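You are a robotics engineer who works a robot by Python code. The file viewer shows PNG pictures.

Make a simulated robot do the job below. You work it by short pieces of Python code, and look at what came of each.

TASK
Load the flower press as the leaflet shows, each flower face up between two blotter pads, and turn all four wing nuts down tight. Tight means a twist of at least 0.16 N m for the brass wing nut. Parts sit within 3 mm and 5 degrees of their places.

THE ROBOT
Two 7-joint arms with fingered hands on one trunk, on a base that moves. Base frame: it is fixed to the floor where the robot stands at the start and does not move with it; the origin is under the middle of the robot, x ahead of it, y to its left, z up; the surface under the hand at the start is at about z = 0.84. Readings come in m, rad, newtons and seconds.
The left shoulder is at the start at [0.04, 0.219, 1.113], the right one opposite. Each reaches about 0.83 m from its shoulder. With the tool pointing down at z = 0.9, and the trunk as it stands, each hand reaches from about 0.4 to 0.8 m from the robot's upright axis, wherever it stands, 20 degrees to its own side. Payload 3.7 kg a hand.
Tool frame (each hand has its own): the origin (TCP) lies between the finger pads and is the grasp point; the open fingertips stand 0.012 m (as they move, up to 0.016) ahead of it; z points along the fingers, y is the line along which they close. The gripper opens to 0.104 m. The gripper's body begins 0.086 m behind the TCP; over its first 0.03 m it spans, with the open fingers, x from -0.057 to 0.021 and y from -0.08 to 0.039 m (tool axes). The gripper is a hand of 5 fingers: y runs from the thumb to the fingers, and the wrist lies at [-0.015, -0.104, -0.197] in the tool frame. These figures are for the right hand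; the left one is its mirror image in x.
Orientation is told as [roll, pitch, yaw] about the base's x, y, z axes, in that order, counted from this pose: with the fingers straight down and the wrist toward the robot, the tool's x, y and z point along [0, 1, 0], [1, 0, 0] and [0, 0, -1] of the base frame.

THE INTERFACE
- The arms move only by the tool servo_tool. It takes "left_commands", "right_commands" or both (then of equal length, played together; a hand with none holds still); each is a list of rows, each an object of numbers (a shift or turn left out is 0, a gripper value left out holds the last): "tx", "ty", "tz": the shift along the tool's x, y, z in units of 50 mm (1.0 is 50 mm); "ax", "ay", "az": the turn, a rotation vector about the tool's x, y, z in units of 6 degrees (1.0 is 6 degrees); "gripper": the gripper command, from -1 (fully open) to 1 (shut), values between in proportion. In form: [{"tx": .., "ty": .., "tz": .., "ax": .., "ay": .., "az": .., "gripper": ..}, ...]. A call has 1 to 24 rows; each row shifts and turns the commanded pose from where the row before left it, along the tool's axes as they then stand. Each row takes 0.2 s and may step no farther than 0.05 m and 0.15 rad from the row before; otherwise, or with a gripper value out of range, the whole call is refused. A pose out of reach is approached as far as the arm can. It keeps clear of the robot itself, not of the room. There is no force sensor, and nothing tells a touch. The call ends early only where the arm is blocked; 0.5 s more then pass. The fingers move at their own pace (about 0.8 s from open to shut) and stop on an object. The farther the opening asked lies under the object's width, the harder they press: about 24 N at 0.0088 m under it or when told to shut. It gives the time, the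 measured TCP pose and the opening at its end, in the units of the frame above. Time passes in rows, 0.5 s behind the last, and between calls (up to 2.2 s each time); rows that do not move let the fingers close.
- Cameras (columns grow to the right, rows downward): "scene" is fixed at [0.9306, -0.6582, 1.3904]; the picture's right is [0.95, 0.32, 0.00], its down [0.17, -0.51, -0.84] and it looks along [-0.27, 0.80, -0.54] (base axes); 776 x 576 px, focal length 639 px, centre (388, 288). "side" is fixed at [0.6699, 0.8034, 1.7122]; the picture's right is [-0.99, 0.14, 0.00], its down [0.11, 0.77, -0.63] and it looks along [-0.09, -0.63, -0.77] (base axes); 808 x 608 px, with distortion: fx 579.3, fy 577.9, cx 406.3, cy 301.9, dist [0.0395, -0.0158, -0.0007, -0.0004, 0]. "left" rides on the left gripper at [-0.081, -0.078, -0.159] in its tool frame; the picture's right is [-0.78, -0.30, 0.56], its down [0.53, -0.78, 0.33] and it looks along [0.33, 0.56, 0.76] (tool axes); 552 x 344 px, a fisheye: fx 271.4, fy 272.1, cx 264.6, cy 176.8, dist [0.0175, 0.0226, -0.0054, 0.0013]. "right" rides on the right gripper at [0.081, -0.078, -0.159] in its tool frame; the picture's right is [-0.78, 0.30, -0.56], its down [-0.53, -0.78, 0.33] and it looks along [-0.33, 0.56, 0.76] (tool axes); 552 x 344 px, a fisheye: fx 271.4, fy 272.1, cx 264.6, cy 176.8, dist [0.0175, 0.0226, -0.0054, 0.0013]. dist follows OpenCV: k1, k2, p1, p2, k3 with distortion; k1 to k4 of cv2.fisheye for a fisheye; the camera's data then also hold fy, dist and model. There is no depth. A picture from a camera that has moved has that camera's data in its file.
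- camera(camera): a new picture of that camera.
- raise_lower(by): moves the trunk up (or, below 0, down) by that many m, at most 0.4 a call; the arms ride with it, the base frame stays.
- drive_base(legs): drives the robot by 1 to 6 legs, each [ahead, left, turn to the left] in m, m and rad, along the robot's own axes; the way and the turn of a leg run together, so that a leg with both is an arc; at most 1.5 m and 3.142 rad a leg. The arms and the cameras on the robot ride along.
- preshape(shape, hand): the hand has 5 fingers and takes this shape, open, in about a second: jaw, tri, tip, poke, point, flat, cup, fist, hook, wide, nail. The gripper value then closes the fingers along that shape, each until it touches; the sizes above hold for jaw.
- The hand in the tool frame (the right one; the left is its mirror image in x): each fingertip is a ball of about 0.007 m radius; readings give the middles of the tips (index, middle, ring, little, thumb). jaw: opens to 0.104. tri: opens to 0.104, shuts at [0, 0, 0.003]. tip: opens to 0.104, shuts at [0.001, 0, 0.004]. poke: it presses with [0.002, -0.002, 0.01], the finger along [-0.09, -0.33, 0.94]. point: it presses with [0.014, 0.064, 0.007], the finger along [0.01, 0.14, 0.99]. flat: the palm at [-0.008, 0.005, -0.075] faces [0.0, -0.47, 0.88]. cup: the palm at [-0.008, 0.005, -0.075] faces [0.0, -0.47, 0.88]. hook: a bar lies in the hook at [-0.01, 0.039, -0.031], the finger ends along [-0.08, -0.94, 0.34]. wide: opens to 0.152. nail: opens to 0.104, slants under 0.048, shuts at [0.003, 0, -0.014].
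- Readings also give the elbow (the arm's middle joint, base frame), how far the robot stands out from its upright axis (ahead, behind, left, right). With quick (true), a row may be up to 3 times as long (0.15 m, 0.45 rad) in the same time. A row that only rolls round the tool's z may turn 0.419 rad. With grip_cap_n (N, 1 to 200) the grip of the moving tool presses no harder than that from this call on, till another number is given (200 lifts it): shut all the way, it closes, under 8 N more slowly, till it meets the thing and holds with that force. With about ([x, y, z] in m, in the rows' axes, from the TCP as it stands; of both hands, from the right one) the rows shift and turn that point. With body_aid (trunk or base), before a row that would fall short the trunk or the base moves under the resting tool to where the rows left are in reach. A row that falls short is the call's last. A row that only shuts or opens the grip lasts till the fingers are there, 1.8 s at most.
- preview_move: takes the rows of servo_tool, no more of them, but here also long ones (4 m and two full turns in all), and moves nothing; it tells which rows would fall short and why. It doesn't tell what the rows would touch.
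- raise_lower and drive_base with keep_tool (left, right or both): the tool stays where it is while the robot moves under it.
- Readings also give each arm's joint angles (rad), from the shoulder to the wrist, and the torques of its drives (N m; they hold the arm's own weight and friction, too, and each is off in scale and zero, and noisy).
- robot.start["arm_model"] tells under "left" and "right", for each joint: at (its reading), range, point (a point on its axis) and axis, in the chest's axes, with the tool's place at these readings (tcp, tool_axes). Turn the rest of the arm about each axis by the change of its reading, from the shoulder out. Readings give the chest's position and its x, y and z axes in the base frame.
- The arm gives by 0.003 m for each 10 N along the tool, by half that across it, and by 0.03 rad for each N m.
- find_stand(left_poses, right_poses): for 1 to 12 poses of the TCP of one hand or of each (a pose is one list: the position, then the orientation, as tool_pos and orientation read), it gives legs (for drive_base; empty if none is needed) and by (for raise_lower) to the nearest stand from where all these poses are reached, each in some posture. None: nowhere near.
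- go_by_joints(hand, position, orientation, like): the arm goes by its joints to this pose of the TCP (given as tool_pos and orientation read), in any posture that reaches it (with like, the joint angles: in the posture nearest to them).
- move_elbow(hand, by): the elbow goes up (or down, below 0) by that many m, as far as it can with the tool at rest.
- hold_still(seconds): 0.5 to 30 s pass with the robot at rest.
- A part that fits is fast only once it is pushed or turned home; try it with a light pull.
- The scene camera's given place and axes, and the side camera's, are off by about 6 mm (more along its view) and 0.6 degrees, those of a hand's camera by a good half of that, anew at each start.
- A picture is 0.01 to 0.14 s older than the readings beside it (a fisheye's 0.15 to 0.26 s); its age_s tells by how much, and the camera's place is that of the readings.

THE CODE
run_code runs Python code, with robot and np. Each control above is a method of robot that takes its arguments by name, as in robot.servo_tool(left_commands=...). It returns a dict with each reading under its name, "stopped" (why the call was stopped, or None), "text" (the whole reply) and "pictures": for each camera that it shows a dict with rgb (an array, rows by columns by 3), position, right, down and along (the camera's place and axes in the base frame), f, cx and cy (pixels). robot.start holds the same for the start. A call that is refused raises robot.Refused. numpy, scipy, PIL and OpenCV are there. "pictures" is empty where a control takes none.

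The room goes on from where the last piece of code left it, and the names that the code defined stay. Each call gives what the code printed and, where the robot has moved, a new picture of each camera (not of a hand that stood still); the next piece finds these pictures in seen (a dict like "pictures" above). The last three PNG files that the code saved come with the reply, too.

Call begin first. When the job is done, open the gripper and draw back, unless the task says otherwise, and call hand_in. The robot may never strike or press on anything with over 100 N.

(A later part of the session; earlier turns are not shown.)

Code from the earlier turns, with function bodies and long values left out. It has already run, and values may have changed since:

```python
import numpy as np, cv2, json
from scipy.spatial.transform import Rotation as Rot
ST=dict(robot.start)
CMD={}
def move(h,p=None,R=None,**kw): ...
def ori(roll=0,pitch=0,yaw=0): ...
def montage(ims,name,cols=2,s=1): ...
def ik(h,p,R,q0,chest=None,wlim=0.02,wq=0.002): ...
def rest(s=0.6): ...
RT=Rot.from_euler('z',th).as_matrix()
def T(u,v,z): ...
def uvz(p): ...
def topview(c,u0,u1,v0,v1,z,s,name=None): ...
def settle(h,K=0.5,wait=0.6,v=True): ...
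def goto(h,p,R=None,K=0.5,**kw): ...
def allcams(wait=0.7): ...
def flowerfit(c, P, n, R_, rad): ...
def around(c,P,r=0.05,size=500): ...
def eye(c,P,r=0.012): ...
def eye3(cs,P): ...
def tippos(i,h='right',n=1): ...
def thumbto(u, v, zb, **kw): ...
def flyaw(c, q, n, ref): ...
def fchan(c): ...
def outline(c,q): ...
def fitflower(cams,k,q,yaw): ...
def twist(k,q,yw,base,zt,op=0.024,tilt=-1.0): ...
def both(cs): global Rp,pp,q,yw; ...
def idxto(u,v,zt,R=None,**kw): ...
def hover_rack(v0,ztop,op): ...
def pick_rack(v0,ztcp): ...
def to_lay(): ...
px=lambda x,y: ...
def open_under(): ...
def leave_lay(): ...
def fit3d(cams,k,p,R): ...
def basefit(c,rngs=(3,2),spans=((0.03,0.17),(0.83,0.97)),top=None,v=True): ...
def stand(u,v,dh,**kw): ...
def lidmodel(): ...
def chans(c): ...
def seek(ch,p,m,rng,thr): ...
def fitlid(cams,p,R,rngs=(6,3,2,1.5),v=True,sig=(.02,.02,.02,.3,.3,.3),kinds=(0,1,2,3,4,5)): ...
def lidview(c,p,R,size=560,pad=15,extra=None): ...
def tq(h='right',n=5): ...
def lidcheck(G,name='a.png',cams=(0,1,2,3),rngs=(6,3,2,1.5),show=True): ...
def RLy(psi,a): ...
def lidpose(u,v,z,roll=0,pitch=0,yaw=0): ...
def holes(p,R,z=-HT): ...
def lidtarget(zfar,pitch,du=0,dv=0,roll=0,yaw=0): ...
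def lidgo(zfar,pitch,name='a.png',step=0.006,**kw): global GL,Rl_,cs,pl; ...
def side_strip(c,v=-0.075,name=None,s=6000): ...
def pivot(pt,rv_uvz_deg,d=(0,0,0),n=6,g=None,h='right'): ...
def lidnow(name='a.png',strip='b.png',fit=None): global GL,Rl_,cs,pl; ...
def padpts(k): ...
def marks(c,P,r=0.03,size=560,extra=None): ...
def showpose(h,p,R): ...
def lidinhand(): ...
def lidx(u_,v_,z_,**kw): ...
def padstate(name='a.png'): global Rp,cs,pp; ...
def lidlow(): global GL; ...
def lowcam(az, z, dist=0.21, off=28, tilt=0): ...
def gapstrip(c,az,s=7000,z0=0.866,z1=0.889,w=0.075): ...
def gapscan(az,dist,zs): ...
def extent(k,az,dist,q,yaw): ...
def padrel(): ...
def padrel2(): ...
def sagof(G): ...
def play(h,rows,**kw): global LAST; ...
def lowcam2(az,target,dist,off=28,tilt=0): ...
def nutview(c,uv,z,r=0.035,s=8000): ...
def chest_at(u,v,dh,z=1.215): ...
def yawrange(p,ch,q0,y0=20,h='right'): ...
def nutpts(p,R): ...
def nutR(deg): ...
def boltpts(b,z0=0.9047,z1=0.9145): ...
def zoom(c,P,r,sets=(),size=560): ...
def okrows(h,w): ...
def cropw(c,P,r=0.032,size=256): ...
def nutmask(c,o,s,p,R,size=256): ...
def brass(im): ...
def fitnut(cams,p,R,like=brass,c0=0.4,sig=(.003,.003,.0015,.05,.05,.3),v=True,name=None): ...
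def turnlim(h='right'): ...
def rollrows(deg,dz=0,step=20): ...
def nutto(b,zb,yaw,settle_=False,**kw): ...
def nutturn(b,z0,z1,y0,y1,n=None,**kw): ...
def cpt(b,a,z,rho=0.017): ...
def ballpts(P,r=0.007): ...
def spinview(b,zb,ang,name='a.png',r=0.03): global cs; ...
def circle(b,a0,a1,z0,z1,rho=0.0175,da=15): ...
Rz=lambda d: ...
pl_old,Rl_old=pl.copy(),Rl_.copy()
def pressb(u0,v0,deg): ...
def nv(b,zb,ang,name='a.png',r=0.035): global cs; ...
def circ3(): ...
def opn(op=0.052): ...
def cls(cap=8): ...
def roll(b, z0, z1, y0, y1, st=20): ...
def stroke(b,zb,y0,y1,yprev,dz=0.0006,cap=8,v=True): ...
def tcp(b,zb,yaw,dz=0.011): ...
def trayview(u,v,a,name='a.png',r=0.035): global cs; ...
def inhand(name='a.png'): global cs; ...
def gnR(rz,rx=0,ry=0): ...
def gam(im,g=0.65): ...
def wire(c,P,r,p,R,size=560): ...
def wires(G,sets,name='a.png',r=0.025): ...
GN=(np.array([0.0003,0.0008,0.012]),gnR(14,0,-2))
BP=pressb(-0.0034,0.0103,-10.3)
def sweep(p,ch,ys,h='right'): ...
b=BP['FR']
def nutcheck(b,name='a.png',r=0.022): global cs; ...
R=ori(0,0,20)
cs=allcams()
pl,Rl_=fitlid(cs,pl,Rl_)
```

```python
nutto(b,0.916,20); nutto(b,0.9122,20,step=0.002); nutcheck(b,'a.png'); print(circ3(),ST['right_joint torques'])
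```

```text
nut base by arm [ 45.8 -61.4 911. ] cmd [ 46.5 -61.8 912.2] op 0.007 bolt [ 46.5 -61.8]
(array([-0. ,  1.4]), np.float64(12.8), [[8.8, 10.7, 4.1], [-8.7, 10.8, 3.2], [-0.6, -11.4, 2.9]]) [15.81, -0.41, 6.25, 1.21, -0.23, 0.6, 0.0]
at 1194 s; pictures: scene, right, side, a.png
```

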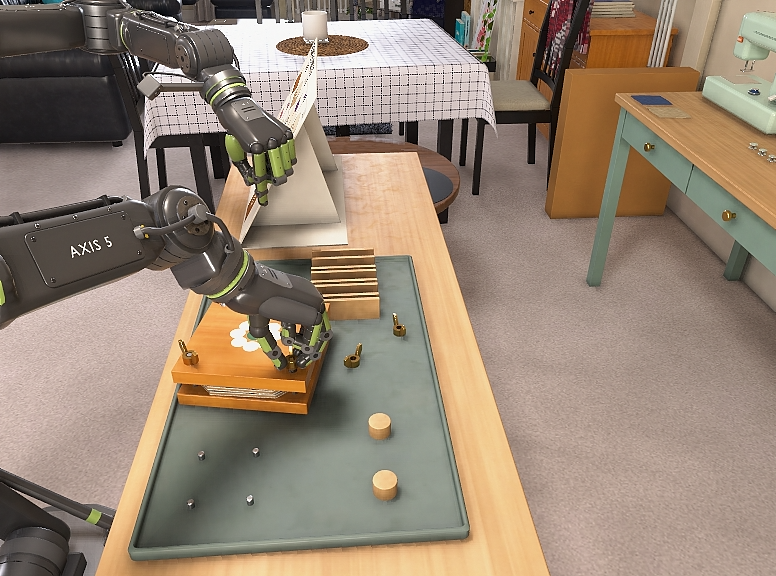

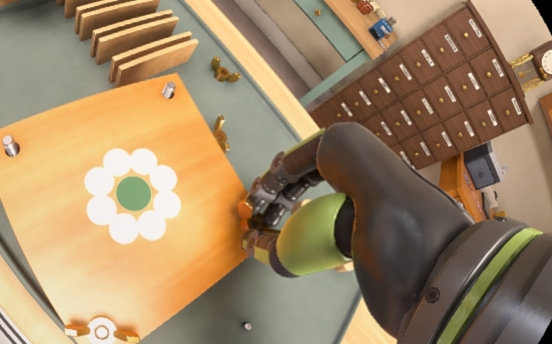

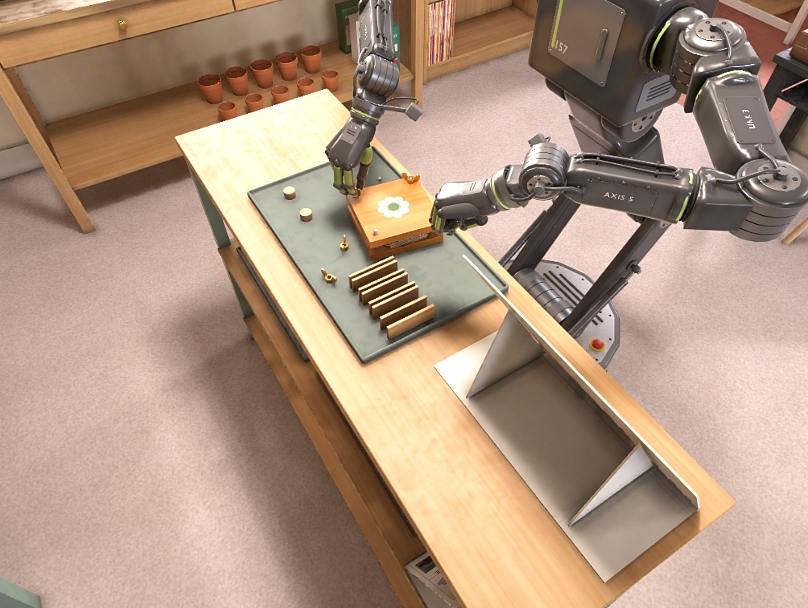

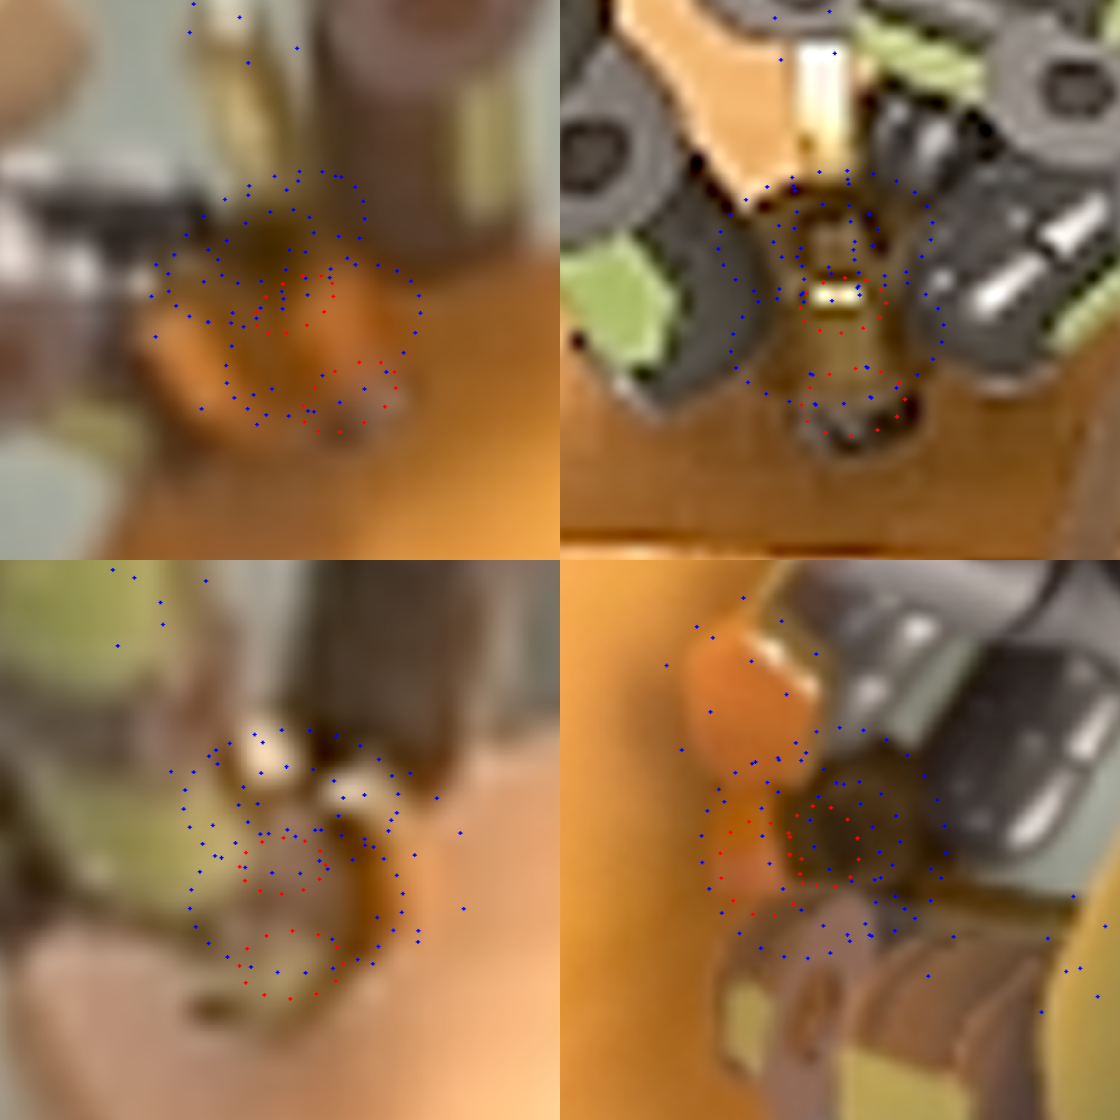

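```python
nutturn(b,0.9115,0.9110,20,115); settle('right',0.5); nutto(b,0.9100,115)
nutturn(b,0.9098,0.9090,115,-80); print(ST['right_opening'],circ3(),ST['right_joint torques'])
nutto(b,0.9100,-80); opn(); rest(0.5)
roll(b,0.91,0.91,-80,10); settle('right',0.5)
nv(b,0.9105,-170+15); pl,Rl_=fitlid(cs,pl,Rl_)
```

```text
right est [ 49.4 -58.5 924.5] err uvz [2.3 3.9 1.5] [ 0.97 -0.34 -1.93]
0.0085 (array([0.6, 1. ]), np.float64(11.0), [[7.6, 9.4, 2.8], [-8.2, 7.6, 2.0], [-0.1, -10.0, 1.5]]) [18.31, 2.64, 3.64, -1.64, -1.52, -0.71, 0.32]
right est [ 43.8 -63.9 921.7] err uvz [-2.3 -2.9 -0.3] [-0.82  0.09  1.39]
tips [[27.3, 12.3, 6.4], [31.0, -4.5, 6.9], [-4.1, -27.5, 66.4], [-4.7, -38.2, 73.0], [-35.6, -9.6, 8.4]]
lid centre [ -1.6   7.9 895.3] rpy [ -5.83   4.53 -11.31] n [0.097 0.084 0.992] med 0.93 [24, 35, 34, 12]
at 1210 s; pictures: scene, right, side, a.png
```

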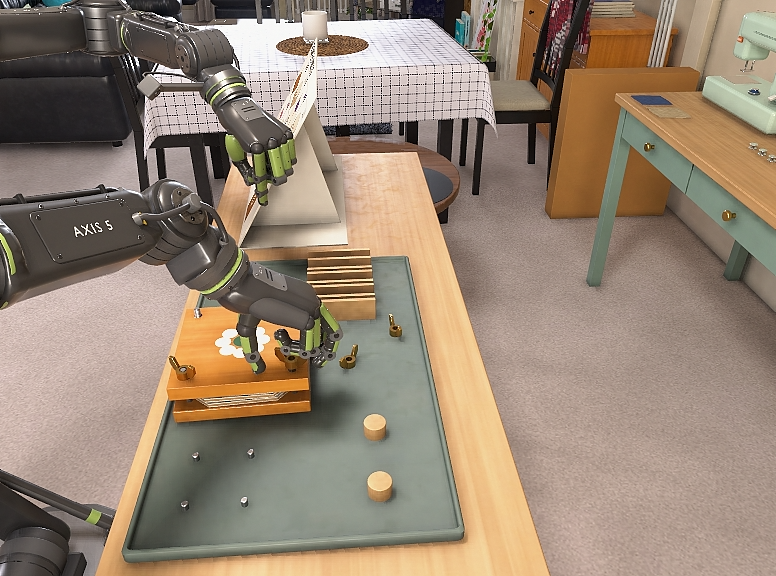

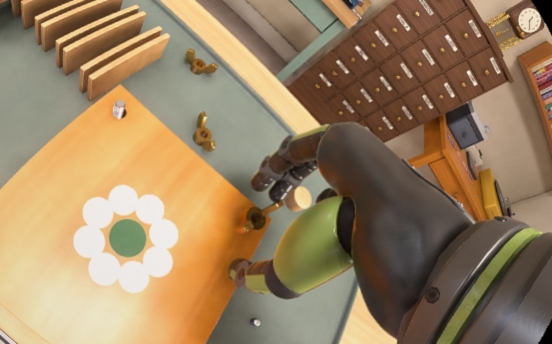

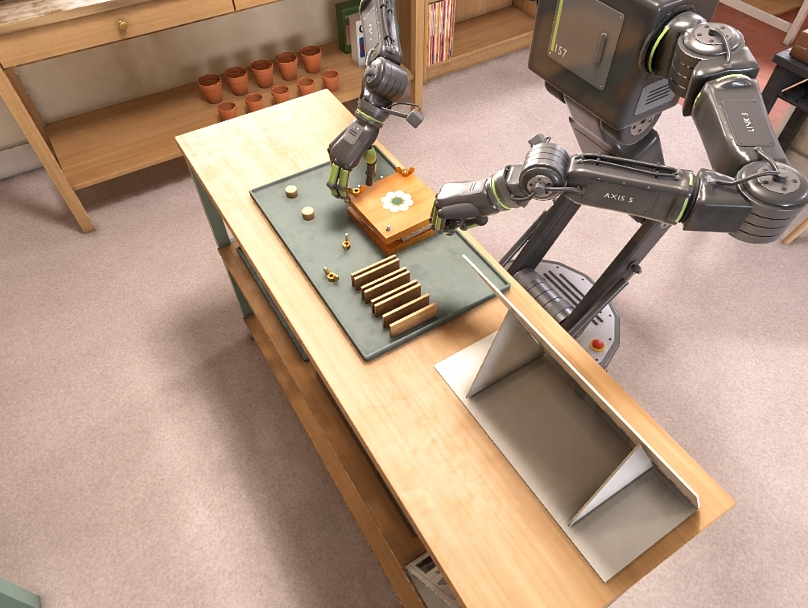

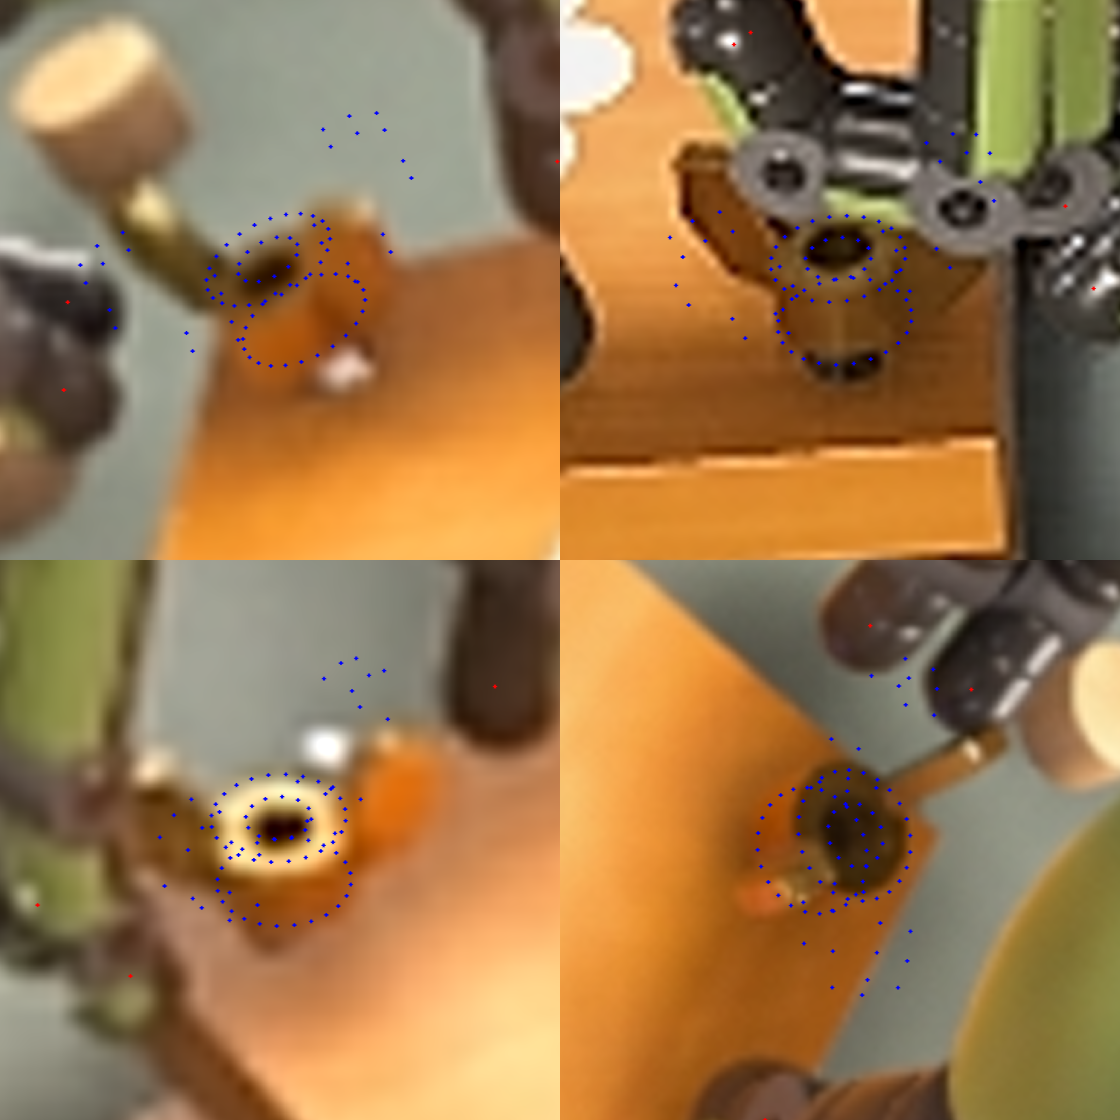

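```python
p,R=CMD['right']; move('right',p+[0,0,0.035],R,step=0.012); move('right',T(0.0,-0.12,0.975),ori(0,0,20)); settle('right',1.0); move('right',T(0.0,-0.12,0.975),ori(0,0,20)); settle('right',0.5)
cs=allcams()
montage([topview(c,-0.13,0.12,-0.125,0.125,0.9047,2400) for c in cs],'a.png')
```

```text
right at [ 0.6339 -0.1537  0.9572] err mm [ 0.2 -0.6  0.5] deg [-0.23  0.03  0.28] op 0.0512
right at [ 0.6171 -0.2244  0.9757] err mm [ 1.3 -1.7  0.7] deg [ 0.16 -0.17  0.44] op 0.0512
right est [   0.3 -121.7  974.8] err uvz [ 0.3 -1.7 -0.2] [ 0.14 -0.23  0.39]
right at [ 0.6151 -0.2224  0.9753] err mm [-0.7  0.3  0.3] deg [-0.48  0.34 -0.13] op 0.0512
right est [  -0.5 -119.3  975.3] err uvz [-0.5  0.7  0.3] [-0.31  0.46 -0.12]
at 1216 s; pictures: scene, right, side, a.png
```

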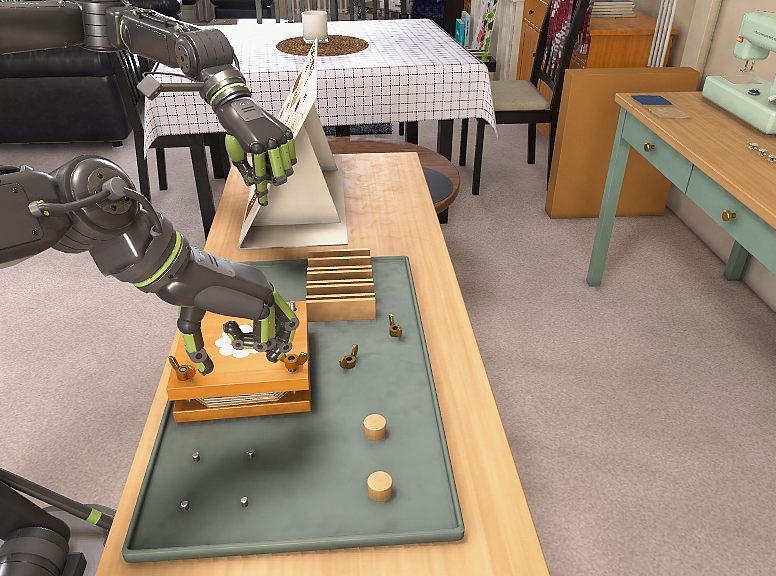

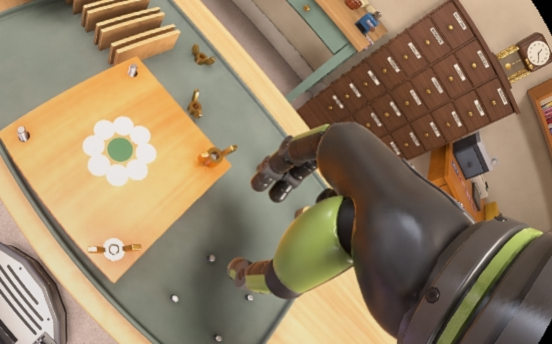

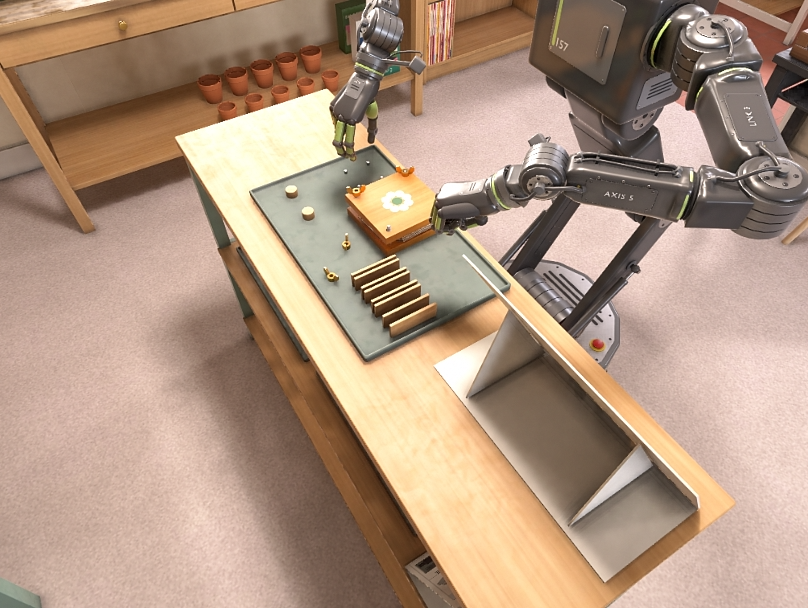

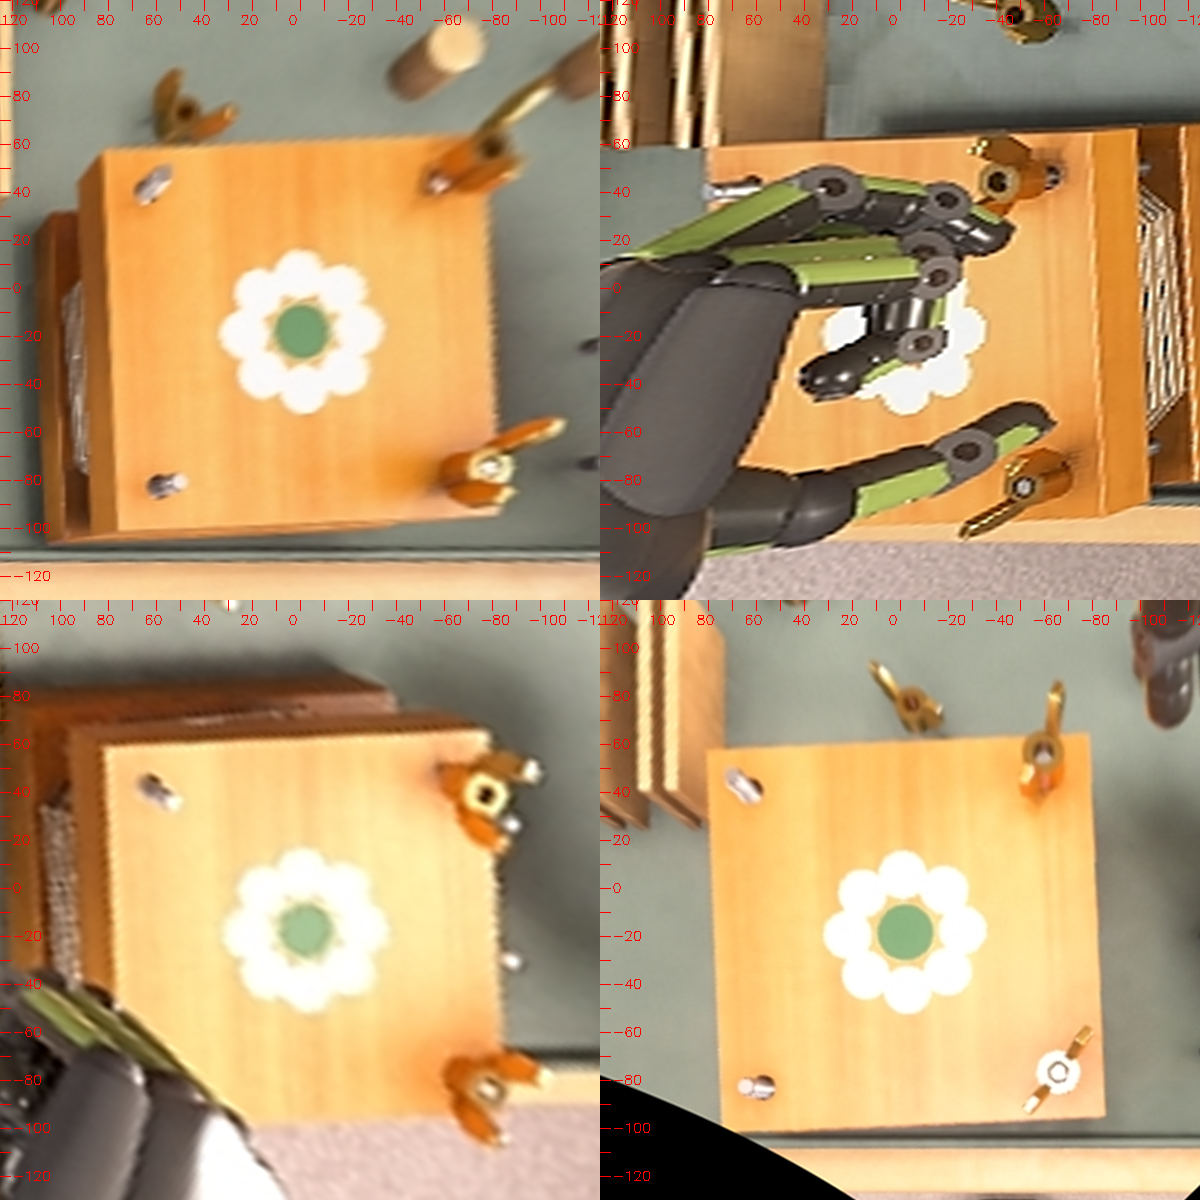

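```python
pl,Rl_=fitlid(cs,T(-0.018,-0.002,0.8954),Rz(2.3)@Rl_old)
for c in cs: fitlid([c],pl,Rl_,sig=(.02,.02,.0002,.002,.002,.3))
BP=pressb(-0.0188,-0.0012,2.5); print(BP)
montage([zoom(c,T(*BP[k],0.912),0.018,[boltpts(BP[k])],size=330) for k in BP for c in cs],'a.png',cols=4)
montage([topview(c,0.06,0.22,-0.04,0.12,0.8585,3500) for c in cs],'b.png')
```

```text
lid centre [-18.1  -1.8 895.3] rpy [-0.29  0.28  2.22] n [0.005 0.005 1.   ] med 0.76 [128, 87, 118, 132]
lid centre [-17.3  -2.5 893.8] rpy [0.05 0.28 2.28] n [ 0.005 -0.001  1.   ] med 0.47 [124]
lid centre [-18.   -1.1 895.3] rpy [-0.29  0.28  2.14] n [0.005 0.005 1.   ] med 0.41 [81]
lid centre [-17.8  -2.9 895.3] rpy [-0.22  0.22  1.73] n [0.004 0.004 1.   ] med 0.52 [115]
lid centre [-18.6  -2.3 895.9] rpy [-0.28  0.3   2.45] n [0.005 0.005 1.   ] med 0.68 [139]
{'FR': array([ 0.0458, -0.0604]), 'FL': array([0.0404, 0.0634]), 'NR': array([-0.078 , -0.0658]), 'NL': array([-0.0834,  0.058 ])}
at 1216 s; pictures: a.png, b.png
```

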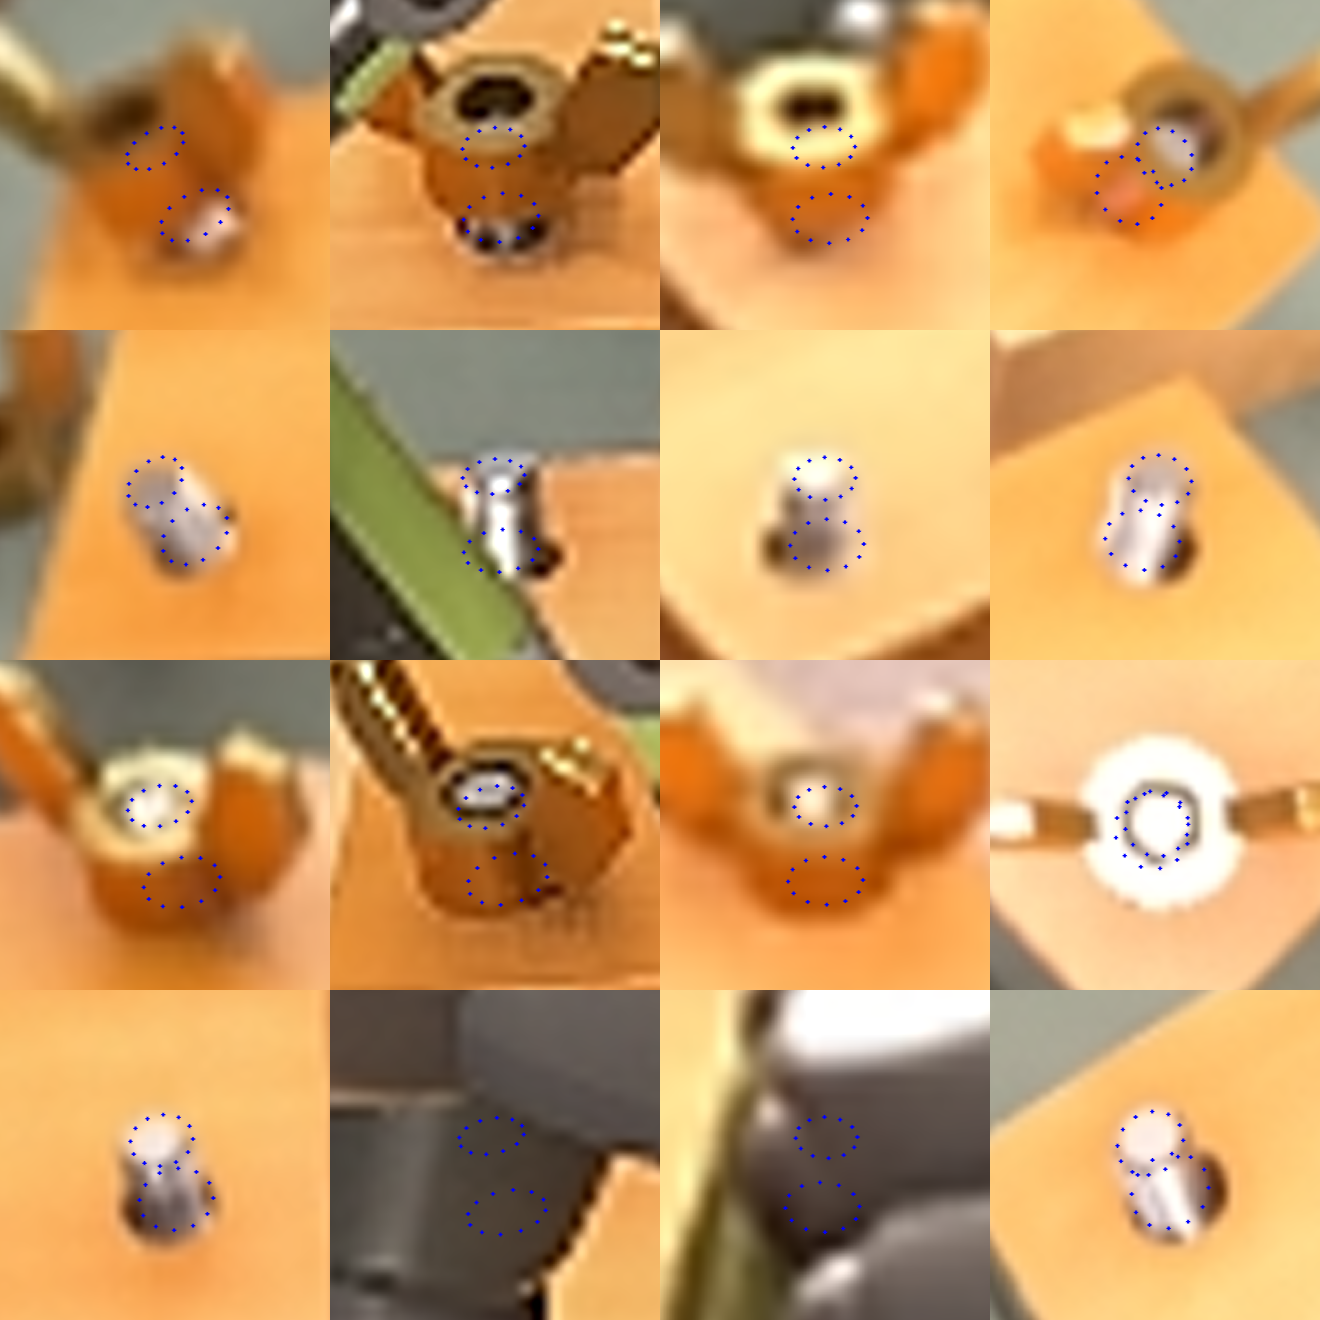

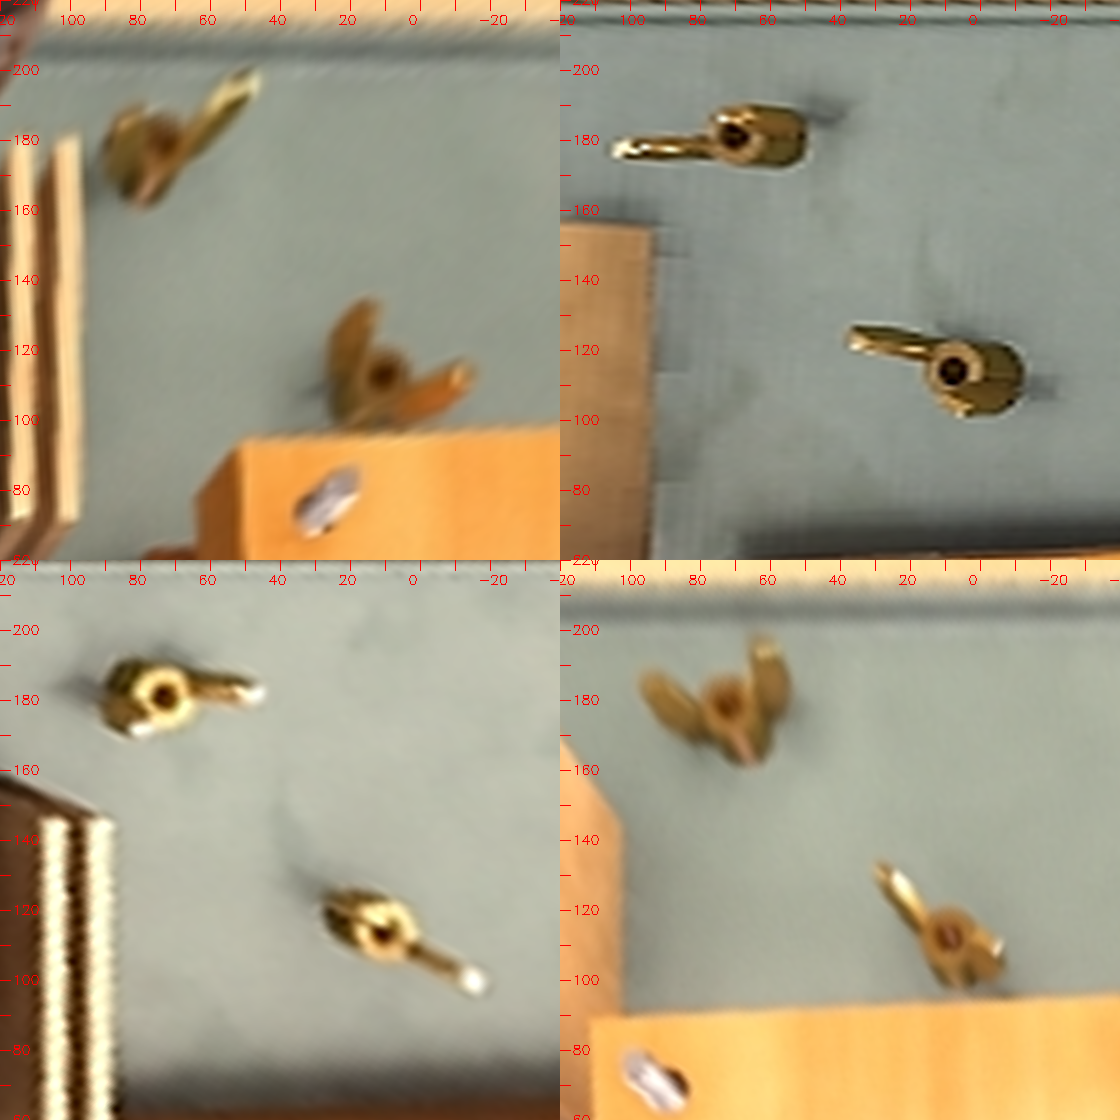

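```python
b=BP['FR']; zb=0.9105
montage([zoom(c,T(*b,0.917),0.035,[nutpts(T(*b,zb),nutR(-15))]) for c in cs],'b.png')
if okrows('right',[tcp(b,0.945,75),tcp(b,zb,75),tcp(b,zb,0),tcp(b,zb,-80)]):
    move('right',*tcp(b,0.945,75),step=0.015); goto('right',*tcp(b,zb,75),step=0.01); move('right',*tcp(b,zb,75),v=False)
    cls(8); print(ST['right_opening'],circ3()); roll(b,zb,zb-0.0002,75,30,10); print(ST['right_opening'],circ3(),ST['right_joint torques']); settle('right',0)
    nv(b,zb,-45); pl,Rl_=fitlid(cs,pl,Rl_)
```

```text
right at [ 0.6375 -0.1501  0.9566] err mm [ 3.4 -0.3  0.6] deg [-0.01  0.06 -0.07] op 0.0512
right est [ 45.8 -60.8 921.6] err uvz [-0.  -0.4  0.1] [ 0.04  0.06 -0.08]
0.0056 (array([-0.8, -1. ]), np.float64(13.1), [[8.5, 8.2, 4.1], [-7.5, 10.2, 4.2], [-0.5, -14.1, 2.8]])
0.0059 (array([-3.3, -1. ]), np.float64(13.8), [[8.6, 6.0, 3.9], [-9.2, 11.5, 4.6], [-0.8, -14.6, 2.0]]) [17.27, 1.01, 6.32, -1.68, -0.78, -0.09, -0.11]
right est [ 45.6 -58.2 922.5] err uvz [-0.2  2.2  1.2] [-0.03  0.01 -0.07]
tips [[0.7, 12.6, 8.1], [14.4, -0.0, 7.4], [8.7, -21.7, 76.4], [14.0, -33.2, 81.9], [-12.5, -5.8, 10.0]]
lid centre [-17.9  -1.7 895.6] rpy [-0.04 -0.13  2.19] n [-0.002  0.001  1.   ] med 0.67 [117, 100, 118, 94]
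at 1227 s; pictures: scene, right, side, b.png, a.png
```

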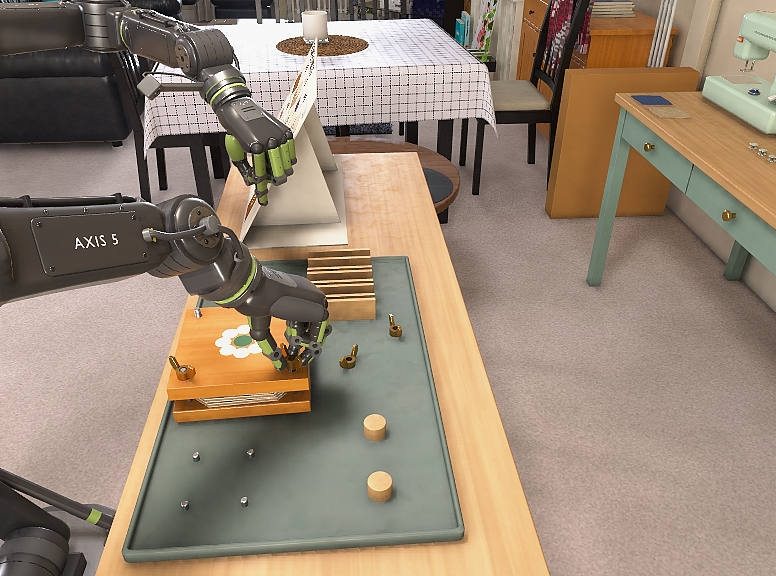

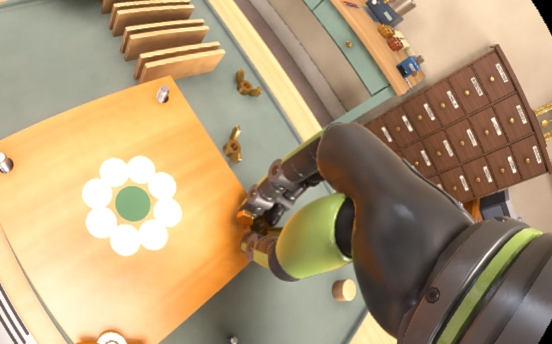

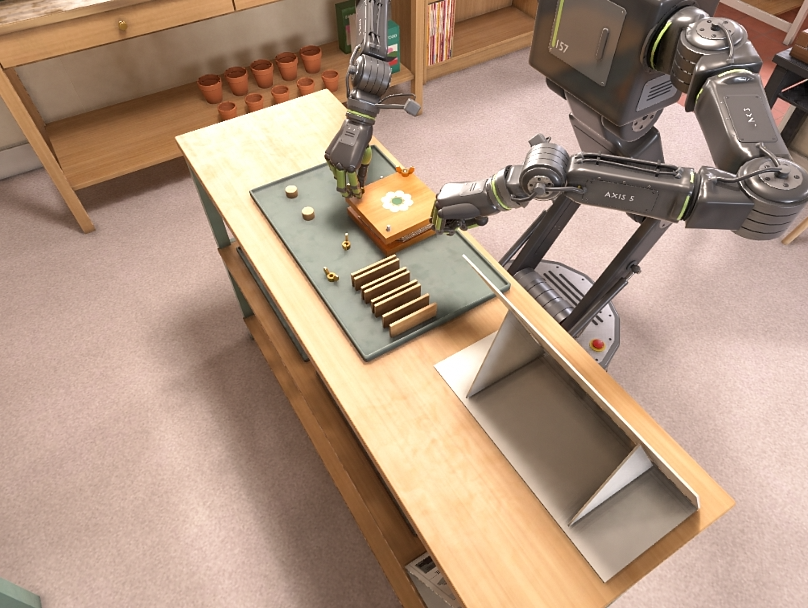

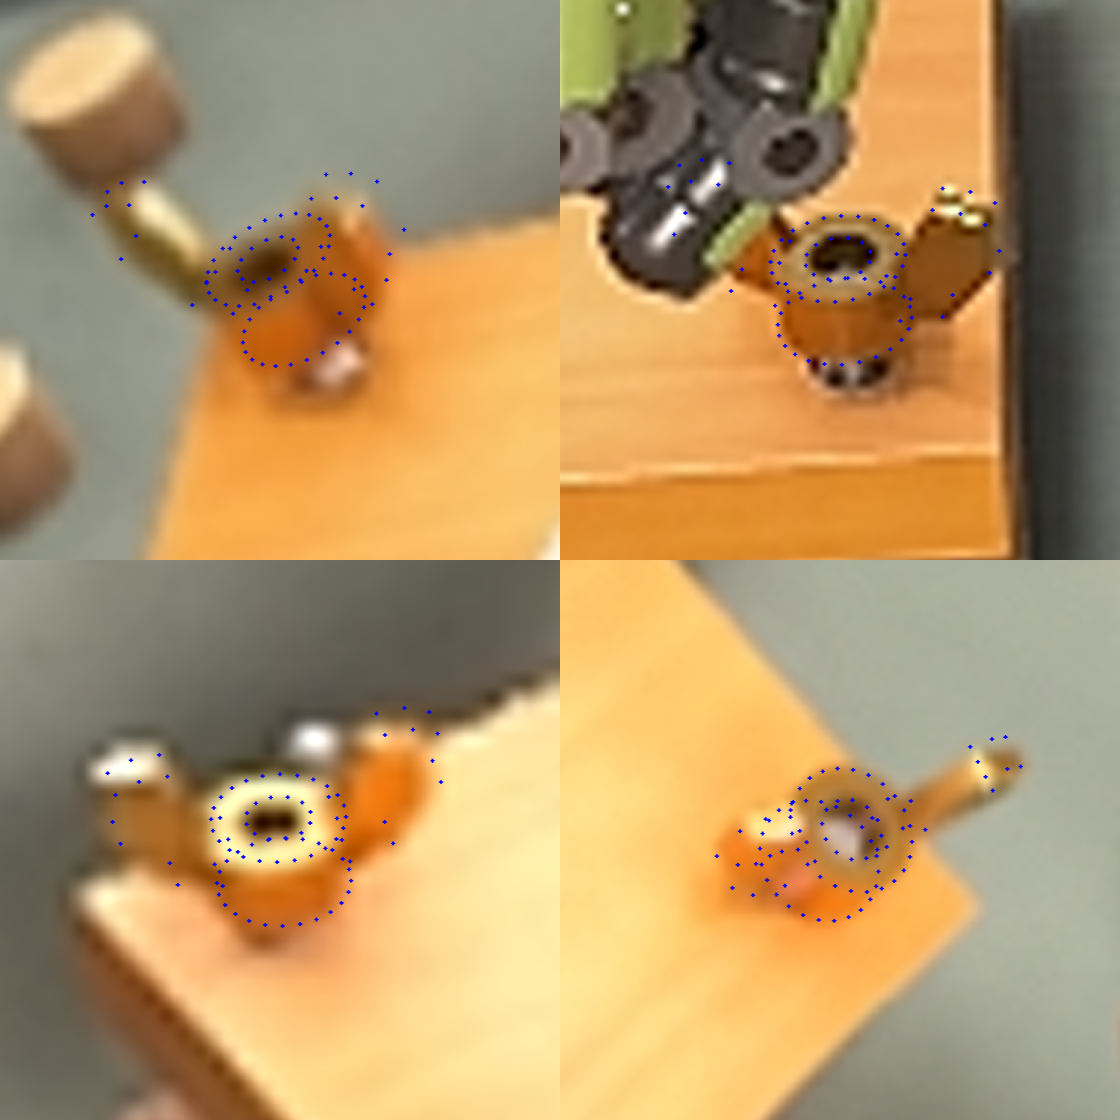

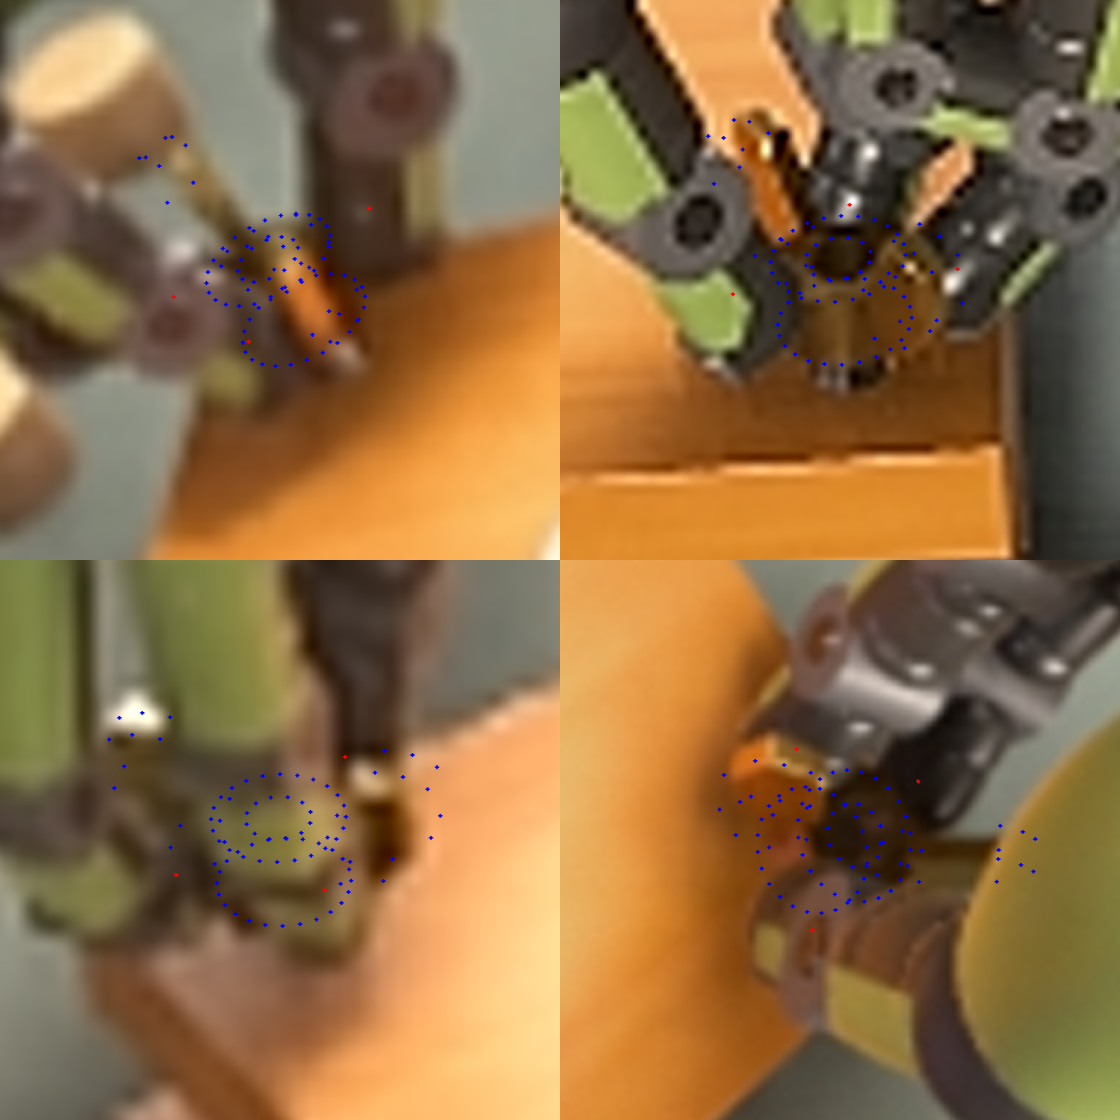

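```python
def track(v=False):
    global pl,Rl_
    c=allcams(0); p0,R0=pl,Rl_; pl,Rl_=fitlid(c,pl,Rl_,v=False); e=np.degrees(Rot.from_matrix(RT.T@Rl_).as_euler('xyz'))
    d=np.degrees(Rot.from_matrix(Rl_@R0.T).magnitude()); print('  lid',(uvz(pl)*1e3).round(1),e.round(1))
    return d<2.0 and np.linalg.norm(pl-p0)<0.004
roll(b,zb,zb-0.0003,30,-80,15); opn(); zb=0.9101
for k in range(3):
    if not stroke(b,zb,110,-80,-80): break
    zb-=0.00062
    if not track(): break
roll(b,zb,zb,-80,10); settle('right',0.5); move('right',*tcp(b,zb,10),v=False)
nv(b,zb,25)
```

```text
right est [ 46.1 -60.4 921.1] err uvz [0.3 0.  0. ] [-0.14  0.04  0.05]
op 0.0095 0.0067 tq [-0.17, 0.1, -0.01] [[9.0, 8.7, 4.6], [-9.3, 7.1, 3.7], [0.4, -15.7, 3.4]]
  lid [-18.3  -0.5 895.7] [-0.   0.4  2. ]
right est [ 46.9 -61.  921.5] err uvz [ 1.  -0.6  1. ] [-0.1   0.09 -0.03]
op 0.0098 0.0079 tq [-0.31, -0.92, -0.1] [[9.1, 11.2, 4.6], [-8.9, 12.1, 3.8], [1.5, -12.1, 3.2]]
  lid [-18.7  -0.9 895.7] [-0.1  0.   1.8]
right est [ 45.5 -60.8 919. ] err uvz [-0.3 -0.3 -0.9] [ 0.07 -0.1  -0.16]
op 0.0077 0.0045 tq [-0.36, -0.46, 0.0] [[9.2, 9.2, 3.9], [-9.0, 9.8, 5.2], [0.5, -12.6, 3.1]]
  lid [-18.5  -0.8 895.5] [-0.3  0.2  1.7]
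right est [ 44.  -60.3 921.1] err uvz [-1.8  0.1  1.8] [-0.24  0.   -0.15]
tips [[31.7, 14.6, 10.7], [34.2, -3.3, 11.6], [-2.5, -24.4, 69.5], [-2.0, -36.6, 75.6], [-33.6, -5.4, 10.9]]
at 1268 s; pictures: scene, right, side, a.png
```

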